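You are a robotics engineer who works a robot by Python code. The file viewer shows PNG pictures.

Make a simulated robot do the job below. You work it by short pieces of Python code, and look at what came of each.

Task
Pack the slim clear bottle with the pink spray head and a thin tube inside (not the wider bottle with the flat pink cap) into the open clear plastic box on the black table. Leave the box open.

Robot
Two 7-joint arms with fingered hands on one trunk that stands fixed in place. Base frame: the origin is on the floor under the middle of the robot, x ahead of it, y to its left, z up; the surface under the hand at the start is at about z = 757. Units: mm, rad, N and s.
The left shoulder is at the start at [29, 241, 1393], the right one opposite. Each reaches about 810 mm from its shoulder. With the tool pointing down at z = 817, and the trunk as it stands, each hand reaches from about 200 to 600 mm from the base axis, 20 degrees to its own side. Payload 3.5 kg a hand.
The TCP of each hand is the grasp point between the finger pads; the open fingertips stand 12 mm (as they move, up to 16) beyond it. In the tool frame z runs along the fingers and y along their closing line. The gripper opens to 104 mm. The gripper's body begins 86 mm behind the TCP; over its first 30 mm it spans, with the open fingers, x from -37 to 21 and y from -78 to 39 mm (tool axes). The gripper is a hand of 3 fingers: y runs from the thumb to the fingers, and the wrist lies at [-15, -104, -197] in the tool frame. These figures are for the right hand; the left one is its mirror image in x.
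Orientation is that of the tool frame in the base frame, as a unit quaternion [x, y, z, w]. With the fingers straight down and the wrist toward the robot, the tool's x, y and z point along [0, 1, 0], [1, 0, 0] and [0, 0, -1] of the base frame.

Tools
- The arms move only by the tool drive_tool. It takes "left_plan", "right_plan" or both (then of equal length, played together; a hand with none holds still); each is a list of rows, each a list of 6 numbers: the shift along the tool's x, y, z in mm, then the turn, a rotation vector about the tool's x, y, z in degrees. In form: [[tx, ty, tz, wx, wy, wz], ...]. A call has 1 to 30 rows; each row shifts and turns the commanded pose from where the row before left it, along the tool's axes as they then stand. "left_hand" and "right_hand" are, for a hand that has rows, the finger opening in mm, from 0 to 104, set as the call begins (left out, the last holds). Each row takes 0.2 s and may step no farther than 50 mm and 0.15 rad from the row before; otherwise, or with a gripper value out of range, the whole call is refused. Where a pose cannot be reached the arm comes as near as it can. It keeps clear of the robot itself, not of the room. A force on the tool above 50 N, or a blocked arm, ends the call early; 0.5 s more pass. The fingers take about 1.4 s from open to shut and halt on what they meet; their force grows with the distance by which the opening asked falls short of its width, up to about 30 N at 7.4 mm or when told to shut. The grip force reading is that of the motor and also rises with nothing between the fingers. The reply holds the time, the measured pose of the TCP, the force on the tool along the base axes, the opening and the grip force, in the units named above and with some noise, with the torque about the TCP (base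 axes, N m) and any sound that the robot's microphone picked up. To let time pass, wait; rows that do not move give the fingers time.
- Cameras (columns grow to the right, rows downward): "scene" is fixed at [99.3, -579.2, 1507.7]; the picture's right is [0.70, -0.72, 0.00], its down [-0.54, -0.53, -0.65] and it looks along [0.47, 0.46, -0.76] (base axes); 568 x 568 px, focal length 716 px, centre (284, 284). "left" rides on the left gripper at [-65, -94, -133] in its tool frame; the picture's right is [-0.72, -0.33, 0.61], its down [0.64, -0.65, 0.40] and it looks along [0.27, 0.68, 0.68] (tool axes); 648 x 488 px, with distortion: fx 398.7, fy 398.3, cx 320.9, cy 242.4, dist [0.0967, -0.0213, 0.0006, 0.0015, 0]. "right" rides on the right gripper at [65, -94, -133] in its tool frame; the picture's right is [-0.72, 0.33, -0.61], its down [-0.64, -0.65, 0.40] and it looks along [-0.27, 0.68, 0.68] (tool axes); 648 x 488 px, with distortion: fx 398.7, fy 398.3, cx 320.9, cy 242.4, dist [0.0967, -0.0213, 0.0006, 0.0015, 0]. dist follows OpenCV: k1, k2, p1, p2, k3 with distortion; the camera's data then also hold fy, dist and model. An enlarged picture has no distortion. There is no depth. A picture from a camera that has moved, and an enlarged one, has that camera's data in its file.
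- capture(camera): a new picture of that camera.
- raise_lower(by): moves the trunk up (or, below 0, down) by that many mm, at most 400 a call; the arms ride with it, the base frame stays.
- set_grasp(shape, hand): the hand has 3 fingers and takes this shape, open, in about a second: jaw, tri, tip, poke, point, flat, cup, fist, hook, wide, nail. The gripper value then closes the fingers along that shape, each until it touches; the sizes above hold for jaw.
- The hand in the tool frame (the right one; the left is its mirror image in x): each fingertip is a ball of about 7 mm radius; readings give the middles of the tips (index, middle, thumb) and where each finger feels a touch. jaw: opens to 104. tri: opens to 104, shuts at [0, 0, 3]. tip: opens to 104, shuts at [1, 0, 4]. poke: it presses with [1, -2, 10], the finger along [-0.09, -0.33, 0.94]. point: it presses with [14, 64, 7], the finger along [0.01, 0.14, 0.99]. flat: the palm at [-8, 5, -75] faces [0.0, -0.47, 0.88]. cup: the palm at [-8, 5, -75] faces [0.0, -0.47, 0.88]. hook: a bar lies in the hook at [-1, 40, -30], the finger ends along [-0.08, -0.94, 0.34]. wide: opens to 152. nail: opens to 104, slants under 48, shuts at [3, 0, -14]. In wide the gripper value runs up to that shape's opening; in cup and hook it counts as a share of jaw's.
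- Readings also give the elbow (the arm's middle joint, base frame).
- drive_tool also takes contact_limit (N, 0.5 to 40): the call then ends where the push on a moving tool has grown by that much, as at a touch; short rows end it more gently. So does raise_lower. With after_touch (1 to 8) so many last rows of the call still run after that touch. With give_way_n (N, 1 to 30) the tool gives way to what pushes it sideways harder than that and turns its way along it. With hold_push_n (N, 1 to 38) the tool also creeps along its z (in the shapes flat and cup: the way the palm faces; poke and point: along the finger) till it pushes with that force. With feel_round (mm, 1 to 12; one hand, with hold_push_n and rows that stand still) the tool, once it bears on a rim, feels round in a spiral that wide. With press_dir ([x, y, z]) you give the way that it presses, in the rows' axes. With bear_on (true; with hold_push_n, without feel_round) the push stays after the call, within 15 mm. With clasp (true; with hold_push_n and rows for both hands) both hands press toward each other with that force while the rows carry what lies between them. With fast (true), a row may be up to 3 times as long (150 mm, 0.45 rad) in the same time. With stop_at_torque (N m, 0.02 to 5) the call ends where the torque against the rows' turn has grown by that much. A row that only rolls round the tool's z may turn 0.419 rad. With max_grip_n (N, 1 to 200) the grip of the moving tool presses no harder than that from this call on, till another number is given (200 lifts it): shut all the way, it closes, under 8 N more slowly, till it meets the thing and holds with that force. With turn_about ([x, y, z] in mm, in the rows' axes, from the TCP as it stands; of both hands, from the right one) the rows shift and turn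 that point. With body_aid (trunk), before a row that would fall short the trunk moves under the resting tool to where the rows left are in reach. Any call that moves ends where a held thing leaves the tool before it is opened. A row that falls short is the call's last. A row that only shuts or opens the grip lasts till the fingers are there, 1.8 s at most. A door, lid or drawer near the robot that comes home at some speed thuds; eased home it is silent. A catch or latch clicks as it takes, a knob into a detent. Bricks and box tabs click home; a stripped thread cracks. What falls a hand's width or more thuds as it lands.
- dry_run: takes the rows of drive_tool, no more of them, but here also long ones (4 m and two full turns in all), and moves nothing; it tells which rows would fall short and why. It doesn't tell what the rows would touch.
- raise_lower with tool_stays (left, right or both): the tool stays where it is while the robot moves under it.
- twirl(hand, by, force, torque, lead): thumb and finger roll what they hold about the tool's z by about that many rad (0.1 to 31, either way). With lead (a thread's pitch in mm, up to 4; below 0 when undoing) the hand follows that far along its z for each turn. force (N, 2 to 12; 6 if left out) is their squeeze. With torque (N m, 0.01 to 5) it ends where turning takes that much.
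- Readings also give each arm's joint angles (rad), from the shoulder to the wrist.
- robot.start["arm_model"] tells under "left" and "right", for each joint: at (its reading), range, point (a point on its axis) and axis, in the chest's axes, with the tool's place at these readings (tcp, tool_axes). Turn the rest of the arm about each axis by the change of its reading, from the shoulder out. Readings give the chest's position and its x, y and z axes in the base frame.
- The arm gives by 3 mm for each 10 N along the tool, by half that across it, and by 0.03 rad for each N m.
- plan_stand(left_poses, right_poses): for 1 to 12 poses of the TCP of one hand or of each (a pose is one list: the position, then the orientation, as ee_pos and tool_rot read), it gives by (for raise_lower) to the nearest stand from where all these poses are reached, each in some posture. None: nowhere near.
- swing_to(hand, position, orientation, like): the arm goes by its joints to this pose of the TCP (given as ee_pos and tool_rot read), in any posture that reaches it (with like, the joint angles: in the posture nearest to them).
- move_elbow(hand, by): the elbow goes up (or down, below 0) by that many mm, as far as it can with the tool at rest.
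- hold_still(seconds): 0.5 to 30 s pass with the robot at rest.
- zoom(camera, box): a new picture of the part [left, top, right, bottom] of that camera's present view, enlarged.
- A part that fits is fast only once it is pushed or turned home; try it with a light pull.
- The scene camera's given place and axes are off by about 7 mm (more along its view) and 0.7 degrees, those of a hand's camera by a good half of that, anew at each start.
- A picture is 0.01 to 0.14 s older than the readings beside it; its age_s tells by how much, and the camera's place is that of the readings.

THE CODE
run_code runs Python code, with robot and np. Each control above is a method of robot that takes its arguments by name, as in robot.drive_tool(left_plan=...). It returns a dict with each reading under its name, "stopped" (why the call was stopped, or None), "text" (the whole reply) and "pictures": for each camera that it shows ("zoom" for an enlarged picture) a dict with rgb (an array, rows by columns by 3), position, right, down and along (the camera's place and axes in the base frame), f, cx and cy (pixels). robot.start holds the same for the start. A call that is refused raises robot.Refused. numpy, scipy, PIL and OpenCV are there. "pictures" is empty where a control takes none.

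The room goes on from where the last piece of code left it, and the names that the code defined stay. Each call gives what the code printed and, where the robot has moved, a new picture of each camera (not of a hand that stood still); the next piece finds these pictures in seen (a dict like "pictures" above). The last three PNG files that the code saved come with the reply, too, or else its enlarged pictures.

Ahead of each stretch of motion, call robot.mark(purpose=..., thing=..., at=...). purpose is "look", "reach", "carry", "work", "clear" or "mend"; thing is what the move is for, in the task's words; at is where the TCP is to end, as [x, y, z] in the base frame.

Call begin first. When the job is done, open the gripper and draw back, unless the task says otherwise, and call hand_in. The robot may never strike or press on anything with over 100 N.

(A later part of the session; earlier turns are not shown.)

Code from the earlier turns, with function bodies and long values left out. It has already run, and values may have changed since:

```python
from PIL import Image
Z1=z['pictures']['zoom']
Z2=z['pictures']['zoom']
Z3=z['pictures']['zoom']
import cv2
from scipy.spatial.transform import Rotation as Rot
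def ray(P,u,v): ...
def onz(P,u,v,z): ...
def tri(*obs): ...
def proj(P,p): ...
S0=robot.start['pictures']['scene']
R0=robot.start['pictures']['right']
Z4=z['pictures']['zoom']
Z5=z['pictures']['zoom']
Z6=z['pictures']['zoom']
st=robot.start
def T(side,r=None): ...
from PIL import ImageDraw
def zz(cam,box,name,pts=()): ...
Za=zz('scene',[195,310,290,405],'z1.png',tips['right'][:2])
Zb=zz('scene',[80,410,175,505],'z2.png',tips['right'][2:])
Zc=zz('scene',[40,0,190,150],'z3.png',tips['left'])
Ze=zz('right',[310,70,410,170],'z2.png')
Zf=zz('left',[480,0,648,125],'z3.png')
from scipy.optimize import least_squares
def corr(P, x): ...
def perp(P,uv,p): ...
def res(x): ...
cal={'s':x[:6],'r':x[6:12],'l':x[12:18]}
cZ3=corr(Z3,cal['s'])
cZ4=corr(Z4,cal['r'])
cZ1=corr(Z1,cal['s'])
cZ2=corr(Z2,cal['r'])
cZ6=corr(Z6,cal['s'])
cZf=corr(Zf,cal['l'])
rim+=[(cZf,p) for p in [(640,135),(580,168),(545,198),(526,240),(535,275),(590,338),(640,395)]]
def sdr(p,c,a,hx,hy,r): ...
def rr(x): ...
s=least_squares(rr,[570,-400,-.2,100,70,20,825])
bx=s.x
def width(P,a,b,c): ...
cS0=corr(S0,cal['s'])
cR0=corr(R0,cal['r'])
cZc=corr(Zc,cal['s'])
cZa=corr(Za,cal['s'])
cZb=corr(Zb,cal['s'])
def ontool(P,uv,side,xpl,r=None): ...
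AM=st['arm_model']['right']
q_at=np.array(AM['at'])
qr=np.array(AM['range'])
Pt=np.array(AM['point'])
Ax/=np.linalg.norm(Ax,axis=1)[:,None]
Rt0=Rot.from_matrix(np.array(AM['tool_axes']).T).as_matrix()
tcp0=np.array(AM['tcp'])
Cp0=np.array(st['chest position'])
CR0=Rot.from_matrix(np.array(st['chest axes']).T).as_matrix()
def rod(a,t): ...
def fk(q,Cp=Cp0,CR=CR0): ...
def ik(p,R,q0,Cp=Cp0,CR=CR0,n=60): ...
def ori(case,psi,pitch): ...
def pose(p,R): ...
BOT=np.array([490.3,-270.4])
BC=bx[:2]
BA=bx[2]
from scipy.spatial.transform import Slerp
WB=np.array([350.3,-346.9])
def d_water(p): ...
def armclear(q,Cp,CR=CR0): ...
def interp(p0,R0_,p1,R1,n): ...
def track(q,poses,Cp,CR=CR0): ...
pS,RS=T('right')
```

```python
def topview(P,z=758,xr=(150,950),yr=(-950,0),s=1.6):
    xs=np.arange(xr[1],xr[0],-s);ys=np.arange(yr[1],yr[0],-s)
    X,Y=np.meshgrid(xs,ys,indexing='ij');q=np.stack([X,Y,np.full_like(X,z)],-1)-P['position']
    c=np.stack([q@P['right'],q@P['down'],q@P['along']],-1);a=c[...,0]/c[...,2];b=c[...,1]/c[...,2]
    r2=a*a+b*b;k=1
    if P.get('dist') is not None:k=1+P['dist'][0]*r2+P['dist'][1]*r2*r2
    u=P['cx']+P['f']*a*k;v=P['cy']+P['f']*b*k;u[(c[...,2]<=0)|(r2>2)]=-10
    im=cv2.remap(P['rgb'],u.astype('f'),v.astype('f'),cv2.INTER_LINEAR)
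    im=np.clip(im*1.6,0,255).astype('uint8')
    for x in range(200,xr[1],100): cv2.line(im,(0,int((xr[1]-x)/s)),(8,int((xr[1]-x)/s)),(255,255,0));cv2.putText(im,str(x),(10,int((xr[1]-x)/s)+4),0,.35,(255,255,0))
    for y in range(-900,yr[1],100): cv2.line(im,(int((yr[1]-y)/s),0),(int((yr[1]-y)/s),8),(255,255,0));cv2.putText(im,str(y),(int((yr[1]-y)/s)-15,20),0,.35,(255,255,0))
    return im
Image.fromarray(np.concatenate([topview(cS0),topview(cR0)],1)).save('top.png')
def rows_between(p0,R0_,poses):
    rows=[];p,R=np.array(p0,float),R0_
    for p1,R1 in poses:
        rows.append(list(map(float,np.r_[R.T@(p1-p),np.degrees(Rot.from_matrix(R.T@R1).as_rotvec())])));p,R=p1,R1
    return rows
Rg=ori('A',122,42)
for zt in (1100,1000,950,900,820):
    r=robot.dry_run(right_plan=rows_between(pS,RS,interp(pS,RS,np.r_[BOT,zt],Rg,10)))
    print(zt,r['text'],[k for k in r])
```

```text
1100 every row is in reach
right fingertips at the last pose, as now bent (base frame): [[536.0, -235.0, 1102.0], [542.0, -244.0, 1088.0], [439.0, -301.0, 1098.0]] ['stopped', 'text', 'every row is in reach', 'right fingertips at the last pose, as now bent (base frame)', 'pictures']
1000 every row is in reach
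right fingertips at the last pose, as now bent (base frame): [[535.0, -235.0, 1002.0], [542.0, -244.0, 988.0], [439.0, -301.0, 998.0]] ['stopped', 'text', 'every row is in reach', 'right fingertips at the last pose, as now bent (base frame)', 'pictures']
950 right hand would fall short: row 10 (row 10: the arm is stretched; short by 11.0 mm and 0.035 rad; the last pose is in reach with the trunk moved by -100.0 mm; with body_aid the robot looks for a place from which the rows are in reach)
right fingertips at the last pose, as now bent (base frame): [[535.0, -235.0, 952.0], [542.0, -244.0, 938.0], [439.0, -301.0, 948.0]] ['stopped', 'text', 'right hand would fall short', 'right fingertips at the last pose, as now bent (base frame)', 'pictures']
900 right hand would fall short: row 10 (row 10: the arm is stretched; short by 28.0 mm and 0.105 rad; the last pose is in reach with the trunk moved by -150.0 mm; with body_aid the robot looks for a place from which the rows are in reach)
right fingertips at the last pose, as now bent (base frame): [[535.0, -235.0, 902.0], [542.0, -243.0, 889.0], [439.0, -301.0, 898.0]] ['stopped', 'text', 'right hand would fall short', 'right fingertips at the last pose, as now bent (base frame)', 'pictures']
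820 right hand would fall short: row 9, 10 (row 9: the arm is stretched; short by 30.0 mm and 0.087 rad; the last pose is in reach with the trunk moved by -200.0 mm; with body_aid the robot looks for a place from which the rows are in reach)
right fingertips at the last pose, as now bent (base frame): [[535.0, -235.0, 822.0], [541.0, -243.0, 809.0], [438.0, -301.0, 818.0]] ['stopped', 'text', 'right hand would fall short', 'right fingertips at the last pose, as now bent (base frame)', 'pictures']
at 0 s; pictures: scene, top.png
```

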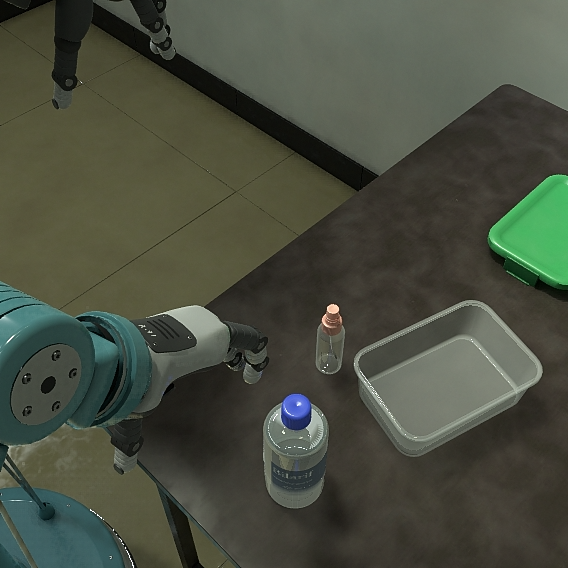

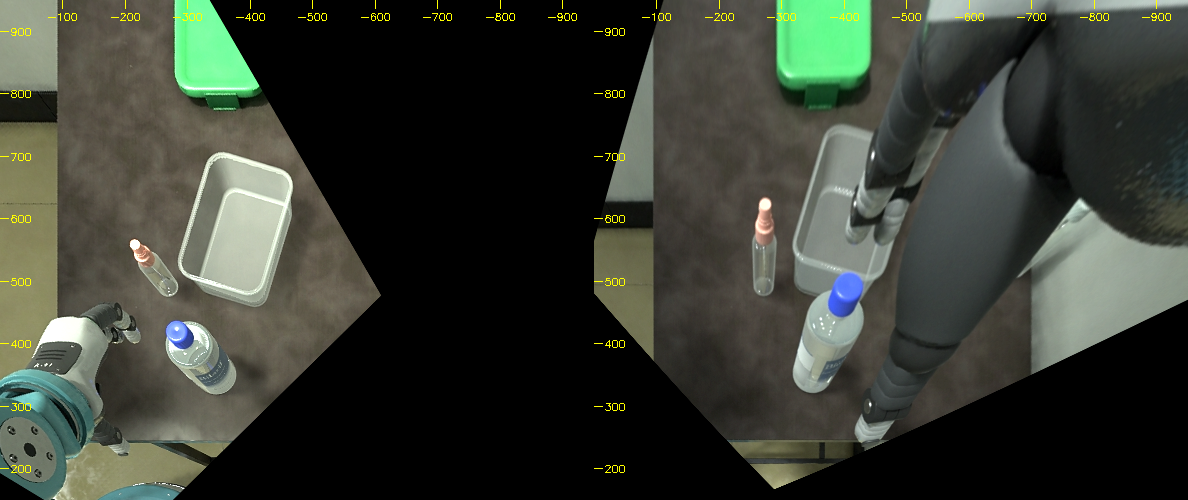

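```python
def hand_spheres(g):
    t=g/2+7
    ch=[[((6,t,3.5),7.5),((6,t+2,-11),8.5),((6,g/4+24,-36),10),((8,20,-75),13)],
        [((-11,t,4),7.5),((-11,t+8,-11),8.5),((-11,g/4+38,-38),10),((-13,25,-80),14)],
        [((0,-t-1,2.5),8.5),((0,-t+g/13-1,-20),10),((0,-g/8-36,-55),13),((-6,-48,-95),24)],
        [((-8,10,-100),29),((-8,-50,-100),29)],[((30,-80,-140),25),((65,-94,-133),28)]]
    S=[]
    for c in ch:
        for (a,ra),(b,rb) in zip(c[:-1],c[1:]):
            for s in np.linspace(0,1,7): S.append(np.r_[np.array(a)*(1-s)+np.array(b)*s,ra*(1-s)+rb*s])
    return np.array(S)
def boxwall(step=3):
    pts=[]
    for z,off in [(820,0),(820,-6),(812,-5),(800,-7),(785,-8.5),(770,-10)]:
        hx,hy,r=97.1+off,66.4+off,27.7+off
        L=[]
        for sx,sy,a0 in [(1,1,0),(-1,1,90),(-1,-1,180),(1,-1,270)]:
            for a in np.radians(np.linspace(a0,a0+90,12)): L.append((sx*(hx-r)+r*np.cos(a),sy*(hy-r)+r*np.sin(a)))
        for xx in np.arange(-hx+r,hx-r,step): L+=[(xx,hy),(xx,-hy)]
        for yy in np.arange(-hy+r,hy-r,step): L+=[(hx,yy),(-hx,yy)]
        pts+=[(a,b,z) for a,b in L]
    return Rot.from_euler('z',BA).apply(np.array(pts))+np.r_[BC,0]
from scipy.spatial import cKDTree
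BW=cKDTree(boxwall())
def handclear(p,R,g):
    S=hand_spheres(g);c=S[:,:3]@R.T+p
    d=BW.query(c)[0]-S[:,3];i=d.argmin()
    return round(d[i],1),i//7,round(min(d_water(cc)-r for cc,r in zip(c,S[:,3])),1)
for psi in (105,115,125,135,145):
    print(psi,[(phi,handclear(np.r_[BOT,814],ori('A',psi,phi),56),handclear(np.r_[BOT,814],ori('A',psi,phi),33)[0]) for phi in (35,40,45,50)])
ub=np.array([np.cos(BA),np.sin(BA)]);vb=np.array([-ub[1],ub[0]])
for phi in (35,40,45):
  for th in (163.3,150):
    print(phi,th,[(s,handclear(np.r_[BC+s*vb,778],ori('A',th,phi+90),42)[:2]) for s in (-5,0,5,10)])
for phi in (35,42):
    r=robot.dry_run(right_plan=rows_between(pS,RS,interp(pS,RS,np.r_[BC,778],ori('A',163,phi+90),4)));print(r['text'][:400])
```

```text
105 [(35, (np.float64(7.1), np.int64(5), np.float64(30.6)), np.float64(6.7)), (40, (np.float64(12.2), np.int64(5), np.float64(28.5)), np.float64(10.4)), (45, (np.float64(15.6), np.int64(7), np.float64(28.2)), np.float64(13.1)), (50, (np.float64(18.1), np.int64(7), np.float64(29.6)), np.float64(15.5))]
115 [(35, (np.float64(5.0), np.int64(7), np.float64(47.3)), np.float64(3.8)), (40, (np.float64(7.7), np.int64(7), np.float64(44.1)), np.float64(6.5)), (45, (np.float64(10.3), np.int64(7), np.float64(39.9)), np.float64(9.2)), (50, (np.float64(12.6), np.int64(7), np.float64(37.0)), np.float64(11.7))]
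125 [(35, (np.float64(1.5), np.int64(7), np.float64(64.0)), np.float64(1.7)), (40, (np.float64(3.7), np.int64(7), np.float64(59.8)), np.float64(4.1)), (45, (np.float64(5.9), np.int64(7), np.float64(55.1)), np.float64(6.3)), (50, (np.float64(8.2), np.int64(7), np.float64(49.0)), np.float64(8.5))]
135 [(35, (np.float64(-1.2), np.int64(7), np.float64(82.0)), np.float64(0.1)), (40, (np.float64(0.9), np.int64(7), np.float64(75.8)), np.float64(2.3)), (45, (np.float64(2.8), np.int64(6), np.float64(69.9)), np.float64(4.4)), (50, (np.float64(4.5), np.int64(6), np.float64(63.7)), np.float64(6.5))]
145 [(35, (np.float64(-3.1), np.int64(6), np.float64(86.7)), np.float64(-0.3)), (40, (np.float64(-1.6), np.int64(6), np.float64(86.7)), np.float64(1.6)), (45, (np.float64(-0.3), np.int64(6), np.float64(85.2)), np.float64(3.6)), (50, (np.float64(1.0), np.int64(6), np.float64(77.8)), np.float64(5.5))]
35 163.3 [(-5, (np.float64(1.1), np.int64(8))), (0, (np.float64(2.7), np.int64(4))), (5, (np.float64(-1.7), np.int64(4))), (10, (np.float64(-5.5), np.int64(4)))]
35 150 [(-5, (np.float64(6.0), np.int64(4))), (0, (np.float64(1.3), np.int64(4))), (5, (np.float64(-3.0), np.int64(4))), (10, (np.float64(-7.1), np.int64(5)))]
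40 163.3 [(-5, (np.float64(-0.5), np.int64(8))), (0, (np.float64(3.1), np.int64(4))), (5, (np.float64(-1.8), np.int64(4))), (10, (np.float64(-6.3), np.int64(4)))]
40 150 [(-5, (np.float64(5.7), np.int64(4))), (0, (np.float64(0.8), np.int64(4))), (5, (np.float64(-4.0), np.int64(4))), (10, (np.float64(-8.3), np.int64(5)))]
45 163.3 [(-5, (np.float64(-2.4), np.int64(8))), (0, (np.float64(2.0), np.int64(8))), (5, (np.float64(-2.0), np.int64(4))), (10, (np.float64(-7.0), np.int64(4)))]
45 150 [(-5, (np.float64(4.9), np.int64(4))), (0, (np.float64(-0.1), np.int64(4))), (5, (np.float64(-5.0), np.int64(4))), (10, (np.float64(-8.8), np.int64(4)))]
right hand would fall short: row 4 (row 4: the arm is stretched; short by 49.0 mm and 0.175 rad; the last pose is in reach with the trunk moved by -150.0 mm; with body_aid the robot looks for a place from which the rows are in reach)
right fingertips at the last pose, as now bent (base frame): [[564.0, -337.0, 771.0], [578.0, -340.0, 780.0], [534.0, -450.0, 776.0]]
right hand would fall short: row 4 (row 4: the arm is stretched; short by 45.0 mm and 0.157 rad; the last pose is in reach with the trunk moved by -150.0 mm; with body_aid the robot looks for a place from which the rows are in reach)
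right fingertips at the last pose, as now bent (base frame): [[565.0, -337.0, 771.0], [578.0, -340.0, 782.0], [534.0, -450.0, 776.0]]
at 0 s; pictures: scene
```

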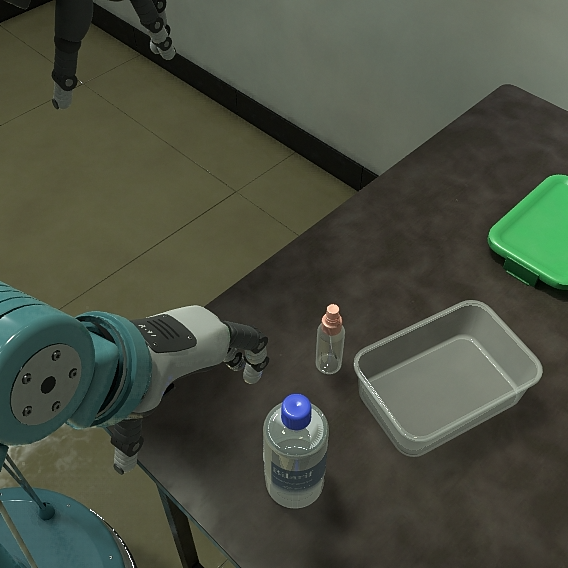

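```python
def armclear2(q,Cp,CR=CR0):
    p,R,pts,_=fk(q,Cp,CR)
    S=[(pts[3]+(pts[5]-pts[3])*t,55-15*t) for t in np.linspace(0,1,12)]+[(pts[6],42)]
    return round(min(d_water(c)-r for c,r in S)),round(min(c[2]-758-r for c,r in S))
PSI,PHI=111,42
Rg=ori('A',PSI,PHI);pg=np.r_[BOT,813];hh=np.array([np.cos(np.radians(PSI)),np.sin(np.radians(PSI)),0])
Rp=ori('A',155,PHI+90);pp=np.r_[BC-5*vb,778]
for dz in (-190,-220,-250):
    Cp=Cp0+[0,0,dz]
    for q2 in (0.4,0.6,0.8,1.0,1.2):
        q,e=ik(pg,Rg,[0.5,q2,-0.1-(q2-.5)*1.5,1.05,1.5,-1.3,-.35],Cp)
        qq,e2=ik(pp,Rp,q+[0,0,0,0,0,.4,-1.2],Cp)
        print(dz,q,round(e,3),fk(q,Cp)[2][3].round(),armclear2(q,Cp),'|',fk(qq,Cp)[2][3].round(),armclear2(qq,Cp),round(e2,3))
ph=np.r_[BOT,1120]-40*hh
Q,e=track(q_at,interp(pS,RS,ph,Rg,12),Cp0);print(Q[-1],fk(Q[-1])[2][3],e)
```

```text
-190 [ 0.53  0.47 -0.03  0.96  1.43 -1.38 -0.46] 0.0 [ 184. -376.  979.] (21, 104) | [ 120. -404.  964.] (29, 102) 0.0
-190 [ 0.54  0.55 -0.19  0.96  1.59 -1.3  -0.45] 0.0 [ 181. -392.  988.] (29, 104) | [ 121. -429.  983.] (34, 102) 0.0
-190 [ 0.56  0.63 -0.37  0.96  1.75 -1.21 -0.46] 0.0 [ 181. -408. 1000.] (38, 104) | [ 126. -451. 1007.] (39, 102) 0.0
-190 [ 0.61  0.7  -0.56  0.96  1.92 -1.13 -0.49] 0.0 [ 183. -421. 1014.] (44, 104) | [ 135. -467. 1031.] (41, 102) 0.0
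-190 [ 0.67  0.76 -0.77  0.96  2.1  -1.05 -0.53] 0.0 [ 187. -433. 1029.] (51, 104) | [ 148. -478. 1057.] (42, 102) 0.0
-220 [ 0.51  0.5  -0.02  1.08  1.44 -1.41 -0.35] 0.0 [ 179. -383.  950.] (19, 104) | [ 118. -415.  941.] (28, 102) 0.0
-220 [ 0.52  0.59 -0.18  1.08  1.59 -1.31 -0.35] 0.0 [ 175. -402.  961.] (29, 104) | [ 118. -441.  963.] (34, 102) 0.0
-220 [ 0.55  0.67 -0.36  1.08  1.75 -1.21 -0.36] 0.0 [ 174. -420.  976.] (37, 104) | [ 123. -464.  990.] (39, 102) 0.0
-220 [ 0.6   0.75 -0.55  1.08  1.91 -1.12 -0.38] 0.0 [ 176. -435.  992.] (46, 104) | [ 132. -480. 1018.] (42, 102) 0.001
-220 [ 0.68  0.83 -0.77  1.08  2.09 -1.03 -0.43] 0.0 [ 180. -448. 1011.] (53, 104) | [ 145. -491. 1047.] (42, 102) 0.0
-250 [ 0.51  0.52 -0.01  1.18  1.45 -1.44 -0.26] 0.001 [ 177. -390.  924.] (14, 104) | [ 117. -426.  919.] (27, 102) 0.0
-250 [ 0.52  0.62 -0.17  1.18  1.59 -1.33 -0.25] 0.001 [ 172. -411.  936.] (25, 104) | [ 117. -452.  944.] (34, 102) 0.0
-250 [ 0.55  0.72 -0.35  1.18  1.75 -1.23 -0.26] 0.0 [ 171. -430.  953.] (35, 104) | [ 121. -475.  974.] (39, 102) 0.0
-250 [ 0.61  0.8  -0.55  1.18  1.91 -1.12 -0.29] 0.0 [ 172. -447.  972.] (44, 104) | [ 130. -490. 1004.] (42, 102) 0.001
-250 [ 0.7   0.88 -0.77  1.18  2.09 -1.03 -0.34] 0.0 [ 176. -460.  993.] (53, 104) | [ 141. -500. 1033.] (42, 102) 0.0
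[ 0.65  0.65 -0.1   1.11  1.56 -1.49 -0.22] [ 194.28 -419.65 1211.8 ] 0.00020690711231015127
at 0 s; pictures: none, as the robot has not moved
```

```python
def ease(n):
    t=np.linspace(0,1,n+1)[1:];return 0.6*(0.5-0.5*np.cos(np.pi*t))+0.4*t
def einterp(p0,R0_,p1,R1,n):
    sl=Slerp([0,1],Rot.from_matrix([R0_,R1]))
    return [(p0+(p1-p0)*t,sl(min(t,1)).as_matrix()) for t in ease(n)]
ph=np.r_[BOT,1115]-35*hh
rows=rows_between(pS,RS,einterp(pS,RS,ph,Rg,11))
d=robot.dry_run(right_plan=rows);print(d['text'])
if 'every row is in reach' in d:
    robot.mark(purpose='reach',thing='slim clear bottle with the pink spray head',at=list(map(float,pg)))
    r1=robot.drive_tool(right_plan=rows,right_hand=62);print(r1['text'])
```

```text
every row is in reach
right fingertips at the last pose, as now bent (base frame): [[554.0, -277.0, 1117.0], [559.0, -287.0, 1103.0], [447.0, -324.0, 1113.0]]
clock: 2.8
left_ee_pos: [406.9, -52.5, 1112.3]
left_tool_rot: [0.707, 0.707, 0.0, 0.0]
left_ft_force: [-0.4, -1.0, 0.2]
left_wrist_torque: [-0.01, 0.01, -0.02]
left_finger_gap: 103.8
left_finger_force: 0.1
left_shape: jaw
left_fingertips: [[-5.8, 57.7, 2.7], [10.8, 59.0, 4.2], [0.4, -59.3, 2.0]]
left_joint angles: [0.857, 0.007, -1.157, 1.841, 0.182, -1.902, 1.21]
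left_elbow: [259.3, 215.8, 1197.0]
right_ee_pos: [499.8, -302.5, 1115.2]
right_tool_rot: [0.517, 0.752, 0.23, -0.337]
right_ft_force: [-0.1, -0.4, -0.2]
right_wrist_torque: [0.01, 0.01, 0.04]
right_finger_gap: 61.5
right_finger_force: 0.1
right_shape: jaw
right_fingertips: [[6.3, 37.5, 3.5], [-11.0, 38.2, 3.7], [0.2, -38.2, 2.9]]
right_joint angles: [0.625, 0.637, -0.086, 1.129, 1.553, -1.484, -0.211]
right_elbow: [190.5, -416.4, 1207.6]
right joints allow a turn about the tool's z of: [2.269, -0.524]
trunk travel left (down, up): [-487.0, 267.0]
chest position: [10.0, 0.8, 1392.5]
chest axes: [[0.9997, 0.0, -0.0261], [0.0, 1.0, 0.0], [0.0261, 0.0, 0.9997]]
at 3 s; pictures: scene, right
```

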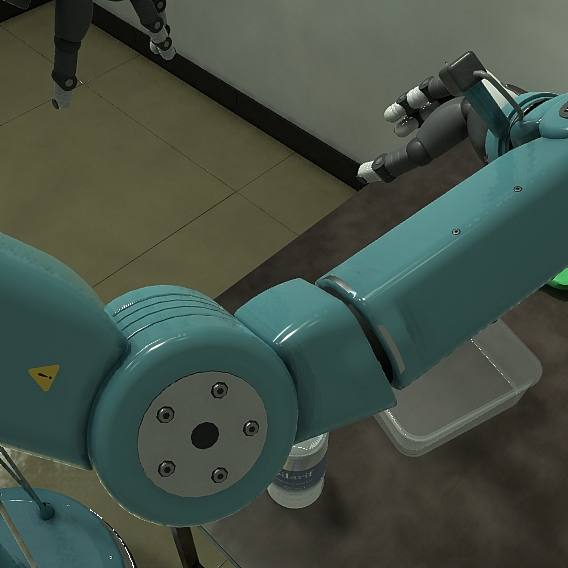

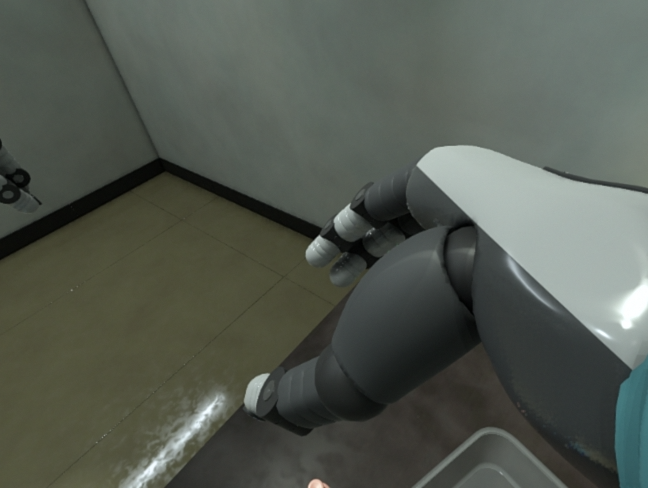

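```python
robot.mark(purpose='reach',thing='slim clear bottle with the pink spray head',at=list(map(float,pg)))
r2=robot.raise_lower(by=-205);print(r2['text'])
```

```text
clock: 5.9
left_ee_pos: [407.4, -51.9, 908.2]
left_tool_rot: [0.707, 0.707, 0.0, 0.0]
left_ft_force: [0.3, -0.2, -1.1]
left_wrist_torque: [0.05, 0.0, 0.03]
left_finger_gap: 103.8
left_finger_force: 0.1
left_shape: jaw
left_fingertips: [[-5.8, 57.7, 2.7], [10.8, 59.0, 4.2], [0.4, -59.3, 2.0]]
left_joint angles: [0.606, -0.173, -0.958, 1.965, -0.271, -1.986, 0.834]
left_elbow: [217.1, 166.3, 933.9]
right_ee_pos: [502.7, -304.2, 910.0]
right_tool_rot: [0.518, 0.752, 0.231, -0.336]
right_ft_force: [0.8, -0.5, 0.8]
right_wrist_torque: [0.0, 0.01, 0.0]
right_finger_gap: 61.5
right_finger_force: 0.1
right_shape: jaw
right_fingertips: [[6.3, 37.5, 3.5], [-11.0, 38.2, 3.7], [0.2, -38.2, 2.9]]
right_joint angles: [0.559, 0.651, 0.052, 1.358, 1.548, -1.513, -0.131]
right_elbow: [197.3, -426.5, 976.7]
trunk travel left (down, up): [-282.0, 472.0]
chest position: [51.2, 0.3, 1190.4]
chest axes: [[0.9899, 0.0, -0.1416], [0.0, 1.0, 0.0], [0.1416, 0.0, 0.9899]]
at 6 s; pictures: scene, right, left
```

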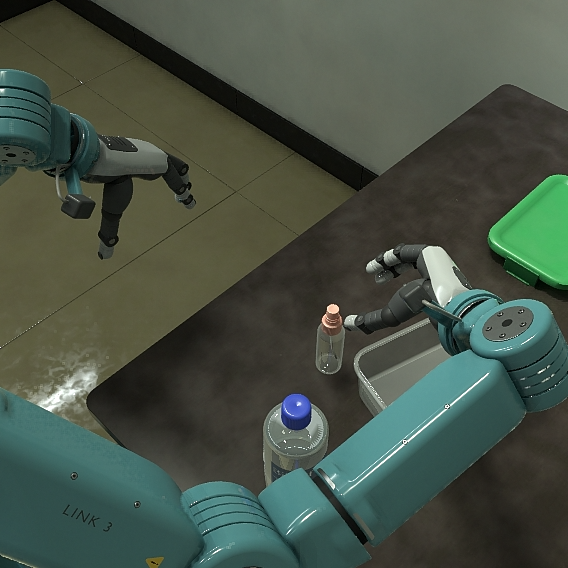

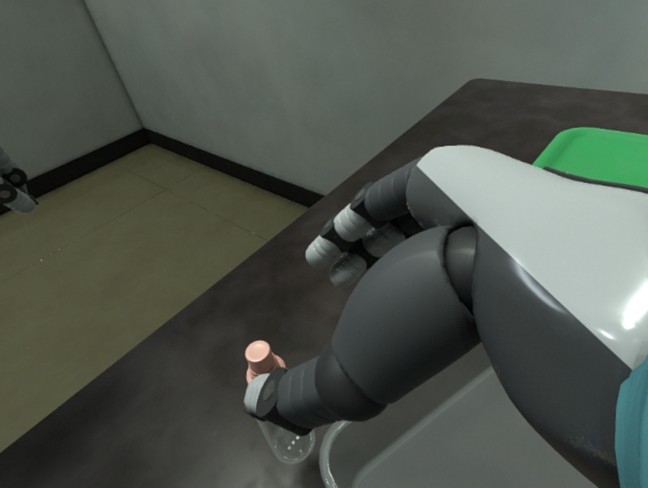

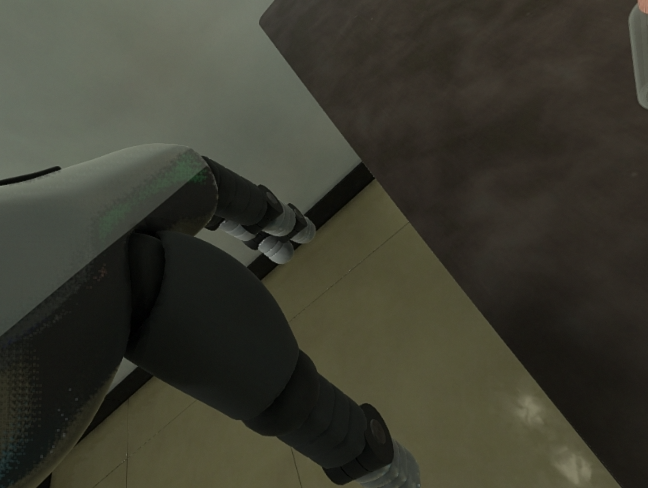

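```python
def zz2(cam,box,name,pts=(),rad=None):
    P=robot.zoom(camera=cam,box=box)['pictures']['zoom'];C=corr(P,cal[cam[0]])
    im=Image.fromarray(P['rgb']);d=ImageDraw.Draw(im)
    for t,rd in pts:
        u,v=proj(C,t);r=rd*C['f']/((t-C['position'])@C['along'])
        d.ellipse([u-r,v-r,u+r,v+r],outline=(255,0,0))
        print(name,round(u,1),round(v,1),round(r,1))
    im.save(name);return P
p2,R2=T('right',r2);tp=[(p2+R2@np.array(t),7) for t in r2['right_fingertips']]
bp=[(np.r_[BOT,869.3],7),(np.r_[BOT,760.9],16)]
Zj=zz2('right',[200,325,400,475],'z1.png',bp)
Zk=zz2('scene',[305,235,455,385],'z2.png',bp+tp)
Cp=np.array(r2['chest position']);CR=Rot.from_matrix(np.array(r2['chest axes']).T).as_matrix()
q2=np.array(r2['right_joint angles']);print(fk(q2,Cp,CR)[0],p2)
Q,e=track(q2,interp(p2,R2,pg,Rg,8),Cp,CR);print(Q[-1],fk(Q[-1],Cp,CR)[2][[3,5]],armclear2(Q[-1],Cp,CR))
```

```text
z1.png 180.3 103.4 42.4
z1.png 296.5 383.7 73.0
z2.png 106.6 280.7 23.7
z2.png 88.9 485.8 49.1
z2.png 255.2 127.9 24.3
z2.png 288.8 167.5 24.0
z2.png 178.8 334.1 25.7
[ 502.96 -304.04  912.07] [ 502.7 -304.2  910. ]
[ 0.45  0.53  0.01  1.26  1.49 -1.37 -0.32] [[ 176.03 -393.81  948.46]
 [ 448.97 -454.12  933.76]] (22, 104)
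at 6 s; pictures: z1.png, z2.png
```

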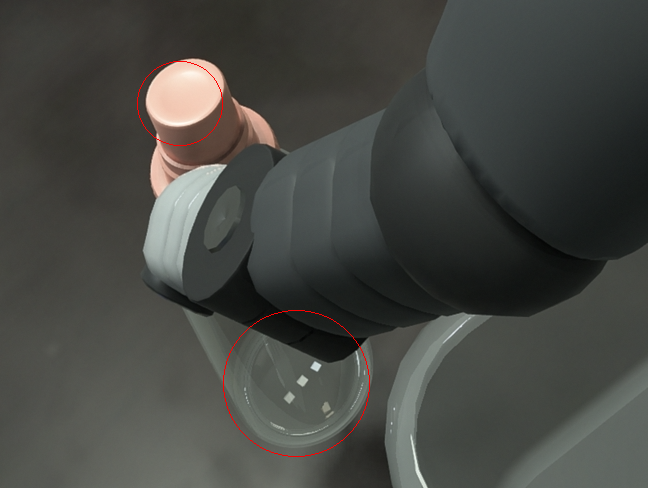

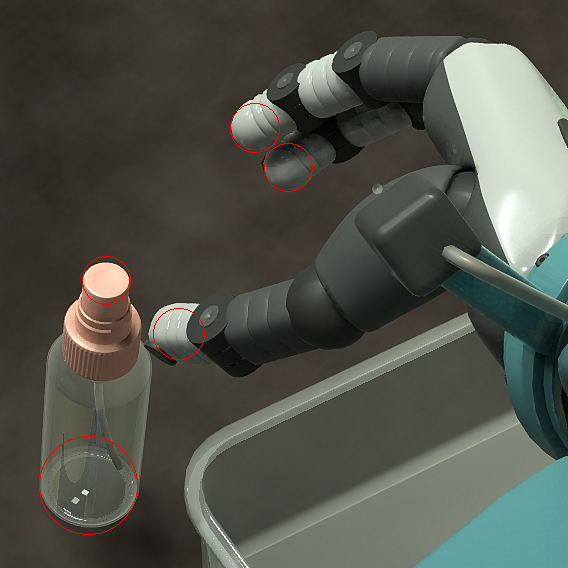

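```python
cZk=corr(Zk,cal['s'])
print('PIP',ontool(cZk,(353,49),'right',15,r2),'DIP',ontool(cZk,(287,78),'right',14,r2),'IP',ontool(cZk,(208,316),'right',9,r2))
print('thumb MCP',ontool(cZk,(330,305),'right',0,r2),'thumb low edge',ontool(cZk,(345,348),'right',0,r2),ontool(cZk,(400,320),'right',0,r2),ontool(cZk,(440,292),'right',0,r2))
def armclear3(q,Cp,CR):
    p,R,pts,_=fk(q,Cp,CR)
    S=[(pts[4]+(pts[5]-pts[4])*t,42) for t in np.linspace(-.4,1,16)]+[(pts[6],42),(pts[3],55)]
    return round(min(d_water(c)-r for c,r in S)),round(min(c[2]-758-r for c,r in S))
# grasp centre: bottle axis 1.3 mm ahead of the TCP across its length
wv=Rg@np.array([np.sin(np.radians(PHI)),0,np.cos(np.radians(PHI))])
BOT2=np.array([490.6,-270.3])
pg=np.r_[BOT2,813]-1.3*wv
def bez(a,b,c,t): return (1-t)**2*a+2*t*(1-t)*b+t*t*c
mid=pg+np.r_[-8*hh[:2],45]
path=[(bez(p2,mid,pg,t),Slerp([0,1],Rot.from_matrix([R2,Rg]))(min(t,1)).as_matrix()) for t in ease(8)]
Q,e=track(q2,path,Cp,CR)
for (p,R),q in zip(path,Q): print(p,handclear(p,R,61.5),armclear3(q,Cp,CR))
rows=rows_between(p2,R2,path);print(robot.dry_run(right_plan=rows)['text'])
```

```text
PIP [ 15.    49.22 -33.47] DIP [ 14.    46.12 -10.26] IP [  9.   -44.01 -16.82]
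thumb MCP [  0.   -39.49 -49.73] thumb low edge [  0.   -57.14 -61.46] [  0.   -50.88 -76.34] [  0.   -43.56 -85.97]
[ 501.45 -300.62  902.46] (np.float64(69.0), np.int64(3), np.float64(79.0)) (78, 157)
[ 499.61 -295.35  890.71] (np.float64(60.1), np.int64(3), np.float64(78.7)) (71, 151)
[ 497.49 -289.29  875.93] (np.float64(49.9), np.int64(6), np.float64(77.8)) (62, 145)
[ 495.41 -283.42  859.75] (np.float64(38.3), np.int64(6), np.float64(70.7)) (53, 139)
[ 493.65 -278.51  843.95] (np.float64(28.6), np.int64(6), np.float64(57.3)) (44, 133)
[ 492.35 -274.95  830.16] (np.float64(19.7), np.int64(6), np.float64(46.9)) (35, 121)
[ 491.51 -272.7   819.59] (np.float64(13.5), np.int64(7), np.float64(40.2)) (29, 111)
[ 491.07 -271.51  813.  ] (np.float64(9.5), np.int64(7), np.float64(36.6)) (25, 104)
every row is in reach
right fingertips at the last pose, as now bent (base frame): [[524.0, -251.0, 814.0], [528.0, -262.0, 802.0], [455.0, -283.0, 810.0]]
at 6 s; pictures: scene
```

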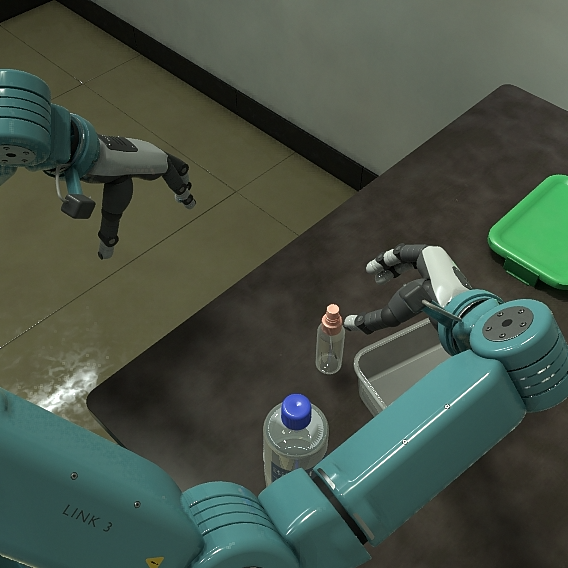

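```python
robot.mark(purpose='reach',thing='slim clear bottle with the pink spray head',at=list(map(float,pg)))
r3=robot.drive_tool(right_plan=rows,right_hand=55);print(r3['text'])
p3,R3=T('right',r3);tp=[(p3+R3@np.array(t),7) for t in r3['right_fingertips']]
print(p3-pg,np.degrees(Rot.from_matrix(R3@Rg.T).as_rotvec()))
Zl=zz2('scene',[280,290,400,410],'z2.png',bp+tp)
Zm=zz2('right',[170,160,430,440],'z1.png',bp+tp)
```

```text
clock: 7.9
left_ee_pos: [407.2, -51.8, 907.7]
left_tool_rot: [0.707, 0.707, 0.0, 0.0]
left_ft_force: [-0.2, 0.0, -0.8]
left_wrist_torque: [-0.02, -0.01, -0.03]
left_finger_gap: 103.8
left_finger_force: 0.0
left_shape: jaw
left_fingertips: [[-5.8, 57.7, 2.7], [10.8, 59.0, 4.2], [0.4, -59.3, 2.0]]
left_joint angles: [0.606, -0.173, -0.958, 1.965, -0.271, -1.984, 0.834]
left_elbow: [215.3, 167.6, 932.1]
right_ee_pos: [491.4, -272.0, 812.1]
right_tool_rot: [0.518, 0.752, 0.231, -0.336]
right_ft_force: [-0.3, -0.3, -0.4]
right_wrist_torque: [-0.01, -0.02, 0.01]
right_finger_gap: 54.2
right_finger_force: 0.1
right_shape: jaw
right_fingertips: [[5.4, 34.4, 3.7], [-11.3, 34.1, 5.2], [0.1, -34.6, 3.3]]
right_joint angles: [0.452, 0.534, 0.01, 1.246, 1.489, -1.377, -0.326]
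right_elbow: [176.2, -393.1, 944.7]
right joints allow a turn about the tool's z of: [2.618, -0.698]
trunk travel left (down, up): [-282.0, 472.0]
chest position: [51.0, 0.3, 1190.3]
chest axes: [[0.9899, 0.0, -0.1415], [0.0, 1.0, 0.0], [0.1415, 0.0, 0.9899]]
[ 0.33 -0.49 -0.9 ] [ 0.1   0.08 -0.1 ]
z2.png 251.5 90.6 29.6
z2.png 229.4 346.9 61.4
z2.png 272.6 120.9 27.4
z2.png 305.6 166.0 27.2
z2.png 185.8 341.0 28.7
z1.png 281.0 107.3 35.0
z1.png 355.2 390.7 53.4
z1.png 355.9 182.9 24.4
z1.png 393.5 221.0 23.8
z1.png 271.1 411.4 31.6
at 8 s; pictures: scene, right, z2.png, z1.png
```

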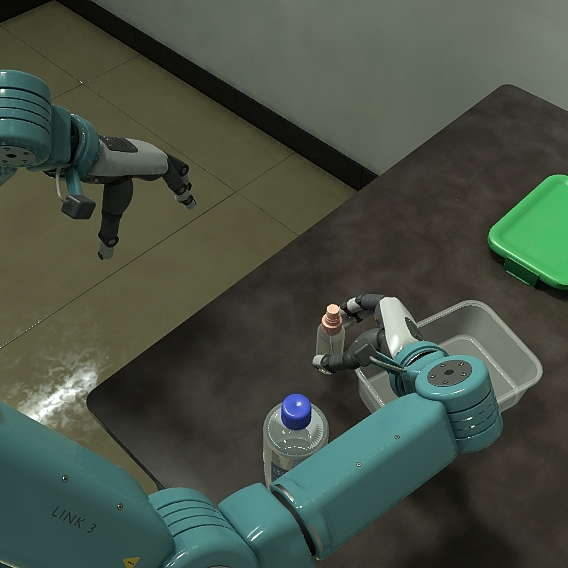

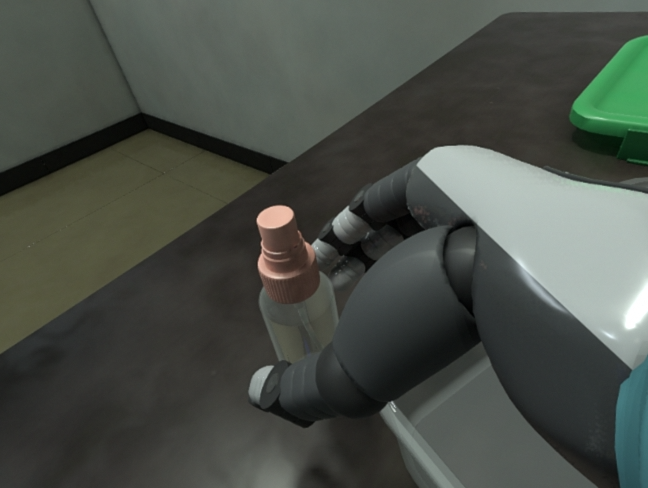

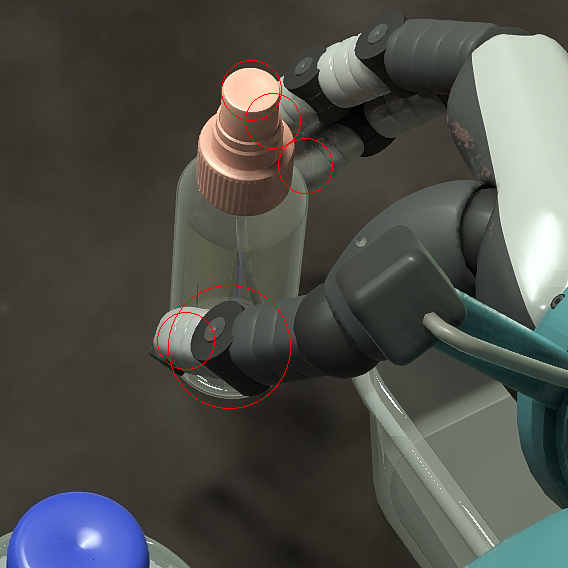

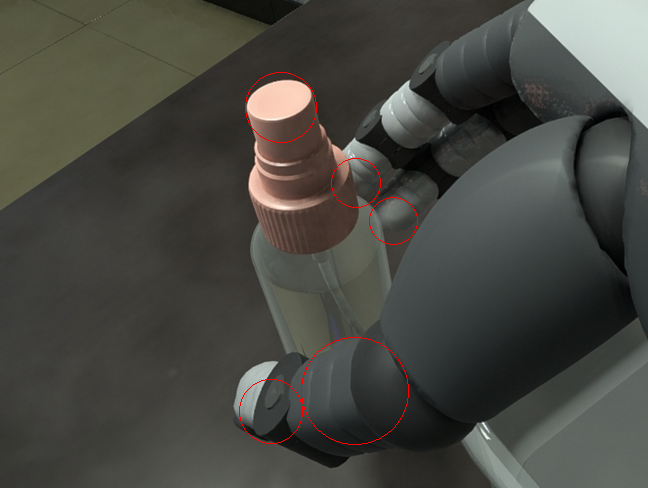

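```python
r4=robot.drive_tool(right_plan=[[0,0,0,0,0,0]],right_hand=0,max_grip_n=7.5);print(r4['text'])
p4,R4=T('right',r4);tp=[(p4+R4@np.array(t),7) for t in r4['right_fingertips']]
Zl=zz2('scene',[280,280,410,410],'z2.png',bp+tp)
Zm=zz2('right',[170,160,430,440],'z1.png',bp+tp)
```

```text
clock: 9.7
left_ee_pos: [406.6, -52.0, 907.1]
left_tool_rot: [0.707, 0.707, 0.0, 0.0]
left_ft_force: [0.1, -0.4, -0.5]
left_mean force: [-0.02, -0.04, 0.07]
left_wrist_torque: [0.0, -0.01, -0.02]
left_finger_gap: 103.8
left_finger_force: 0.1
left_shape: jaw
left_fingertips: [[-5.8, 57.7, 2.7], [10.8, 59.0, 4.2], [0.4, -59.3, 2.0]]
left_joint angles: [0.606, -0.171, -0.958, 1.965, -0.271, -1.984, 0.834]
left_elbow: [215.3, 167.6, 932.1]
right_ee_pos: [491.4, -272.1, 812.4]
right_tool_rot: [0.518, 0.752, 0.231, -0.337]
right_ft_force: [-0.7, 0.3, 0.1]
right_mean force: [-0.16, 0.06, -0.11]
right_wrist_torque: [0.0, -0.02, -0.02]
right_finger_gap: 29.9
right_finger_force: 7.4
right_shape: jaw
right_fingertips: [[5.3, 20.1, 4.4], [-11.3, 20.9, 2.2], [-0.3, -21.9, 3.1]]
right_touch: [[5.4, 14.2, 3.1], [-10.2, 15.4, 4.8], [0.3, -17.2, 2.0]]
right_joint angles: [0.452, 0.534, 0.012, 1.248, 1.489, -1.377, -0.326]
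right_elbow: [176.2, -393.1, 944.7]
right joints allow a turn about the tool's z of: [2.618, -0.698]
trunk travel left (down, up): [-282.0, 472.0]
chest position: [50.9, 0.3, 1190.3]
chest axes: [[0.9899, 0.0, -0.1414], [0.0, 1.0, 0.0], [0.1414, 0.0, 0.9899]]
z2.png 232.2 127.3 27.3
z2.png 211.8 364.0 56.6
z2.png 231.7 193.5 25.6
z2.png 273.7 230.0 25.4
z2.png 191.0 322.4 26.3
z1.png 281.0 108.6 35.0
z1.png 354.9 391.0 53.3
z1.png 337.1 220.1 25.6
z1.png 386.3 251.9 25.1
z1.png 295.2 362.9 29.9
at 10 s; pictures: scene, right, z2.png, z1.png
```

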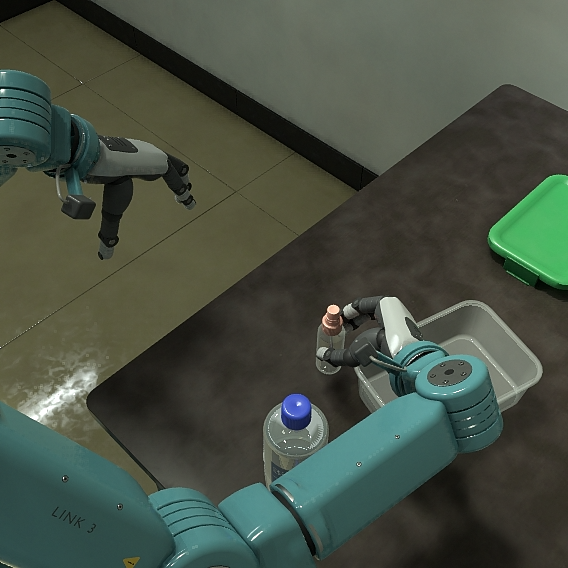

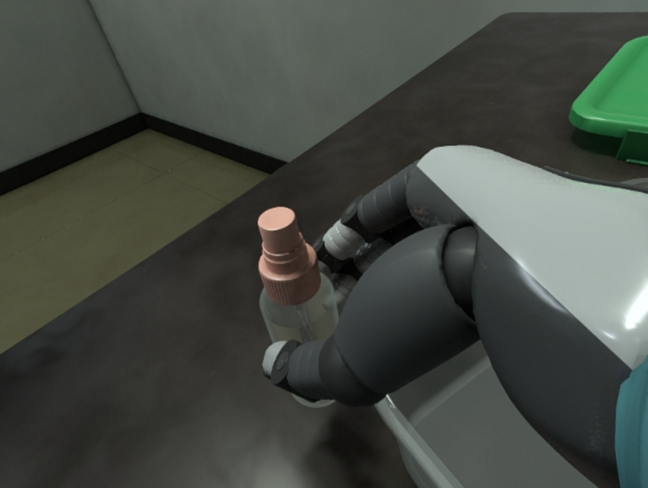

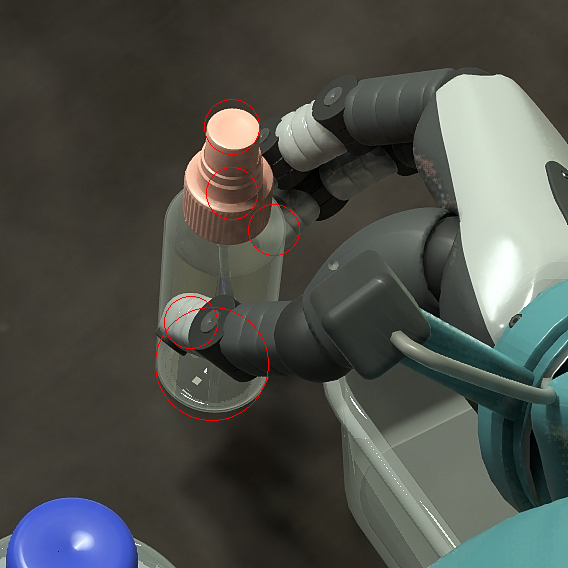

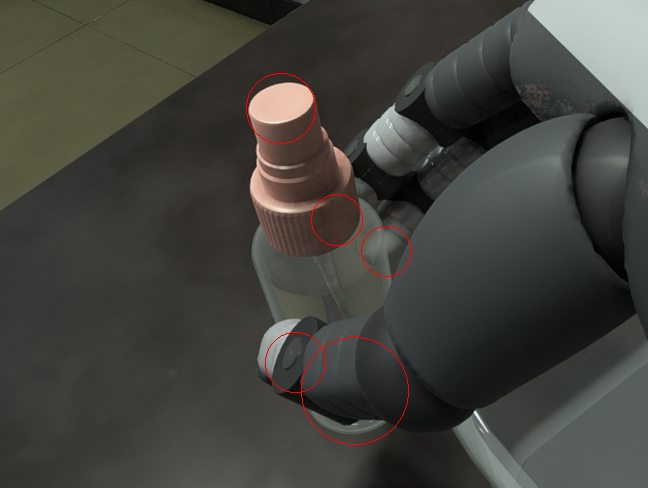

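```python
cZl=corr(Zl,cal['s']);cZm=corr(Zm,cal['r'])
print('PIP',ontool(cZl,(333,97),'right',15,r4),'DIP',ontool(cZl,(263,135),'right',14,r4),'IP',ontool(cZl,(209,320),'right',9,r4))
for a,b in [((333,97),(413,88)),((209,320),(292,360))]:
    p,e=tri((cZl,*a),(cZm,*b));print(R4.T@(p-p4),e)
print('mid PIP~',ontool(cZl,(405,160),'right',-11,r4),'idx outer',[ontool(cZl,uv,'right',6,r4) for uv in [(345,76),(400,71),(470,70)]])
print('thumb outer',[ontool(cZl,uv,'right',0,r4) for uv in [(240,378),(275,376),(320,382),(345,374)]],[ontool(cZm,uv,'right',0,r4) for uv in [(345,424),(430,432),(475,412),(560,355),(630,305)]])
Zn=zz2('right',[230,150,480,430],'z1.png')
Zo=zz2('scene',[330,285,430,385],'z2.png')
Zp=zz2('scene',[40,120,210,290],'z3.png')
```

```text
PIP [ 15.    38.75 -31.25] DIP [14.   31.02 -8.77] IP [  9.   -32.41 -16.21]
[ 19.54  32.95 -37.04] [0.2, 0.2]
[  9.38 -32.35 -16.45] [0.3, 0.3]
mid PIP~ [-11.    37.82 -37.78] idx outer [array([  6.  ,  58.17, -20.1 ]), array([  6.  ,  54.44, -41.36]), array([  6.  ,  47.68, -68.11])]
thumb outer [array([  0.  , -46.1 , -26.67]), array([  0.  , -47.44, -39.33]), array([  0.  , -52.08, -56.51]), array([  0.  , -50.69, -64.06])] [array([  0.  , -42.35, -28.52]), array([  0.  , -47.48, -53.49]), array([  0.  , -45.6 , -62.56]), array([  0.  , -39.28, -77.14]), array([  0.  , -34.04, -87.99])]
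at 10 s; pictures: z1.png, z2.png, z3.png
```

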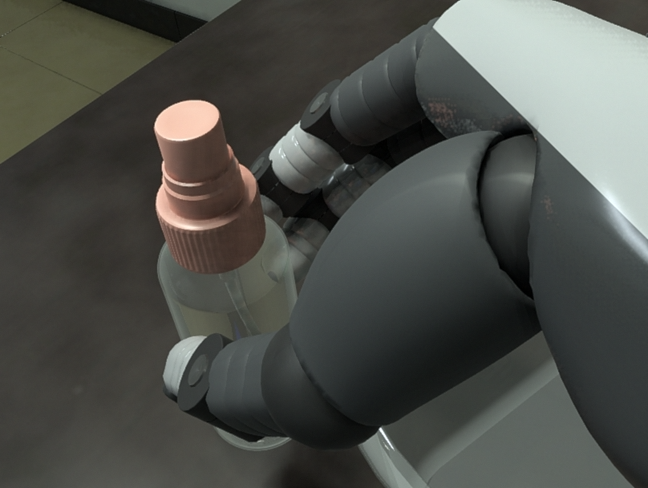

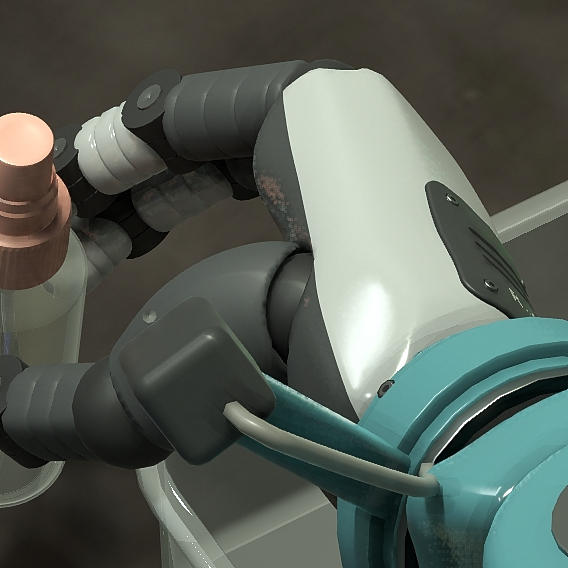

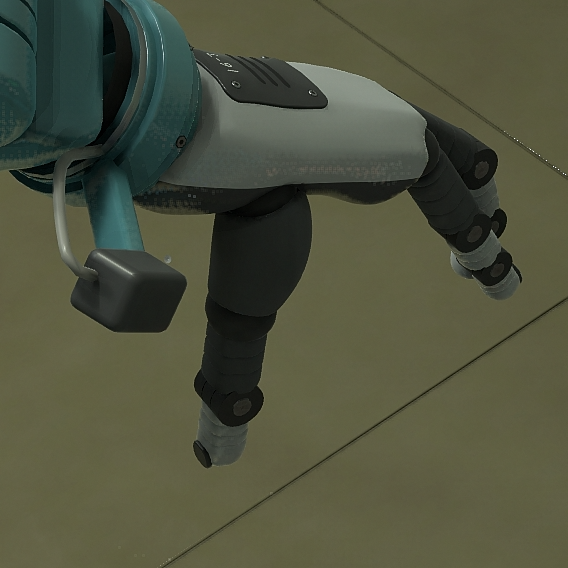

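```python
def hand_spheres(g):
    t=g/2+6;k=(g-30)
    ch=[[((5.5,t,4),7.5),((7,t+6,-11),8.5),((11,33+.25*k,-37),10),((10,22,-72),12)],
        [((-11,t,3),7.5),((-11,t+11,-10),8.5),((-11,49+.25*k,-38),9.5),((-11,27,-80),12)],
        [((0,-t-1,3),8.5),((0,-t-11+.1*k,-17),9.5),((0,-35-.2*k,-53),14),((0,-22,-80),18)],
        [((-8,15,-95),24),((-8,-45,-115),29)],[((35,-90,-150),15),((65,-98,-137),22)],[((-15,-66,-145),46),((-15,-104,-197),46)]]
    S=[]
    for c in ch:
        for (a,ra),(b,rb) in zip(c[:-1],c[1:]):
            for s in np.linspace(0,1,7): S.append(np.r_[np.array(a)*(1-s)+np.array(b)*s,ra*(1-s)+rb*s])
    return np.array(S)
# bottle in the tool frame
b_base=R4.T@(np.r_[BOT2,758]-p4);b_u=R4.T@np.array([0,0,1.]);print(b_base,b_u)
def bottle_spheres(p,R):
    L=[(s,16.4) for s in np.linspace(10,62,8)]+[(82,12),(95,9),(105,7.5)]
    return np.array([np.r_[p+R@(b_base+b_u*s),r] for s,r in L])
def botclear(p,R):
    S=bottle_spheres(p,R);return round(float((BW.query(S[:,:3])[0]-S[:,3]).min()),1),round(float(min(d_water(c[:3])-c[3] for c in S)))
for th in (170,163.3,157,150,143):
    for l in (0,10):
        print(th,l,[(s,float(handclear(np.r_[BC+s*vb+l*ub,778],ori('A',th,PHI+90),42)[0]),int(handclear(np.r_[BC+s*vb+l*ub,778],ori('A',th,PHI+90),42)[1])) for s in (0,-3,-6,-9,-12,-15)],botclear(np.r_[BC-8*vb+l*ub,778],ori('A',th,PHI+90)))
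```

```text
[-39.25  -0.01  37.72] [ 0.75 -0.   -0.67]
170 0 [(0, 2.4, 4), (-3, 2.3, 7), (-6, -0.6, 7), (-9, -3.5, 7), (-12, -6.4, 7), (-15, -9.1, 7)] (27.0, 116)
170 10 [(0, 2.4, 4), (-3, 2.3, 7), (-6, -0.6, 7), (-9, -3.5, 7), (-12, -6.4, 7), (-15, -9.1, 7)] (17.2, 126)
163.3 0 [(0, 0.1, 4), (-3, 3.1, 4), (-6, 3.2, 7), (-9, 0.3, 7), (-12, -2.7, 7), (-15, -5.5, 7)] (26.7, 116)
163.3 10 [(0, 0.1, 4), (-3, 3.0, 4), (-6, 3.2, 7), (-9, 0.3, 7), (-12, -2.6, 7), (-15, -5.5, 7)] (16.9, 126)
157 0 [(0, -1.5, 4), (-3, 1.5, 4), (-6, 4.4, 4), (-9, 4.3, 7), (-12, 1.3, 7), (-15, -1.6, 7)] (27.0, 116)
157 10 [(0, -1.5, 4), (-3, 1.5, 4), (-6, 4.4, 4), (-9, 4.3, 7), (-12, 1.4, 7), (-15, -1.6, 7)] (17.2, 126)
150 0 [(0, -2.3, 4), (-3, 0.6, 4), (-6, 3.5, 4), (-9, 6.5, 4), (-12, 4.4, 6), (-15, 1.8, 6)] (22.3, 118)
150 10 [(0, -2.5, 4), (-3, 0.5, 4), (-6, 3.4, 4), (-9, 6.4, 4), (-12, 4.4, 6), (-15, 1.7, 6)] (18.1, 128)
143 0 [(0, -2.6, 4), (-3, 0.3, 4), (-6, 3.3, 4), (-9, 6.2, 4), (-12, 6.9, 6), (-15, 4.0, 6)] (17.1, 120)
143 10 [(0, -2.7, 4), (-3, 0.3, 4), (-6, 3.2, 4), (-9, 6.2, 4), (-12, 6.9, 6), (-15, 4.1, 6)] (17.2, 130)
at 10 s; pictures: none, as the robot has not moved
```

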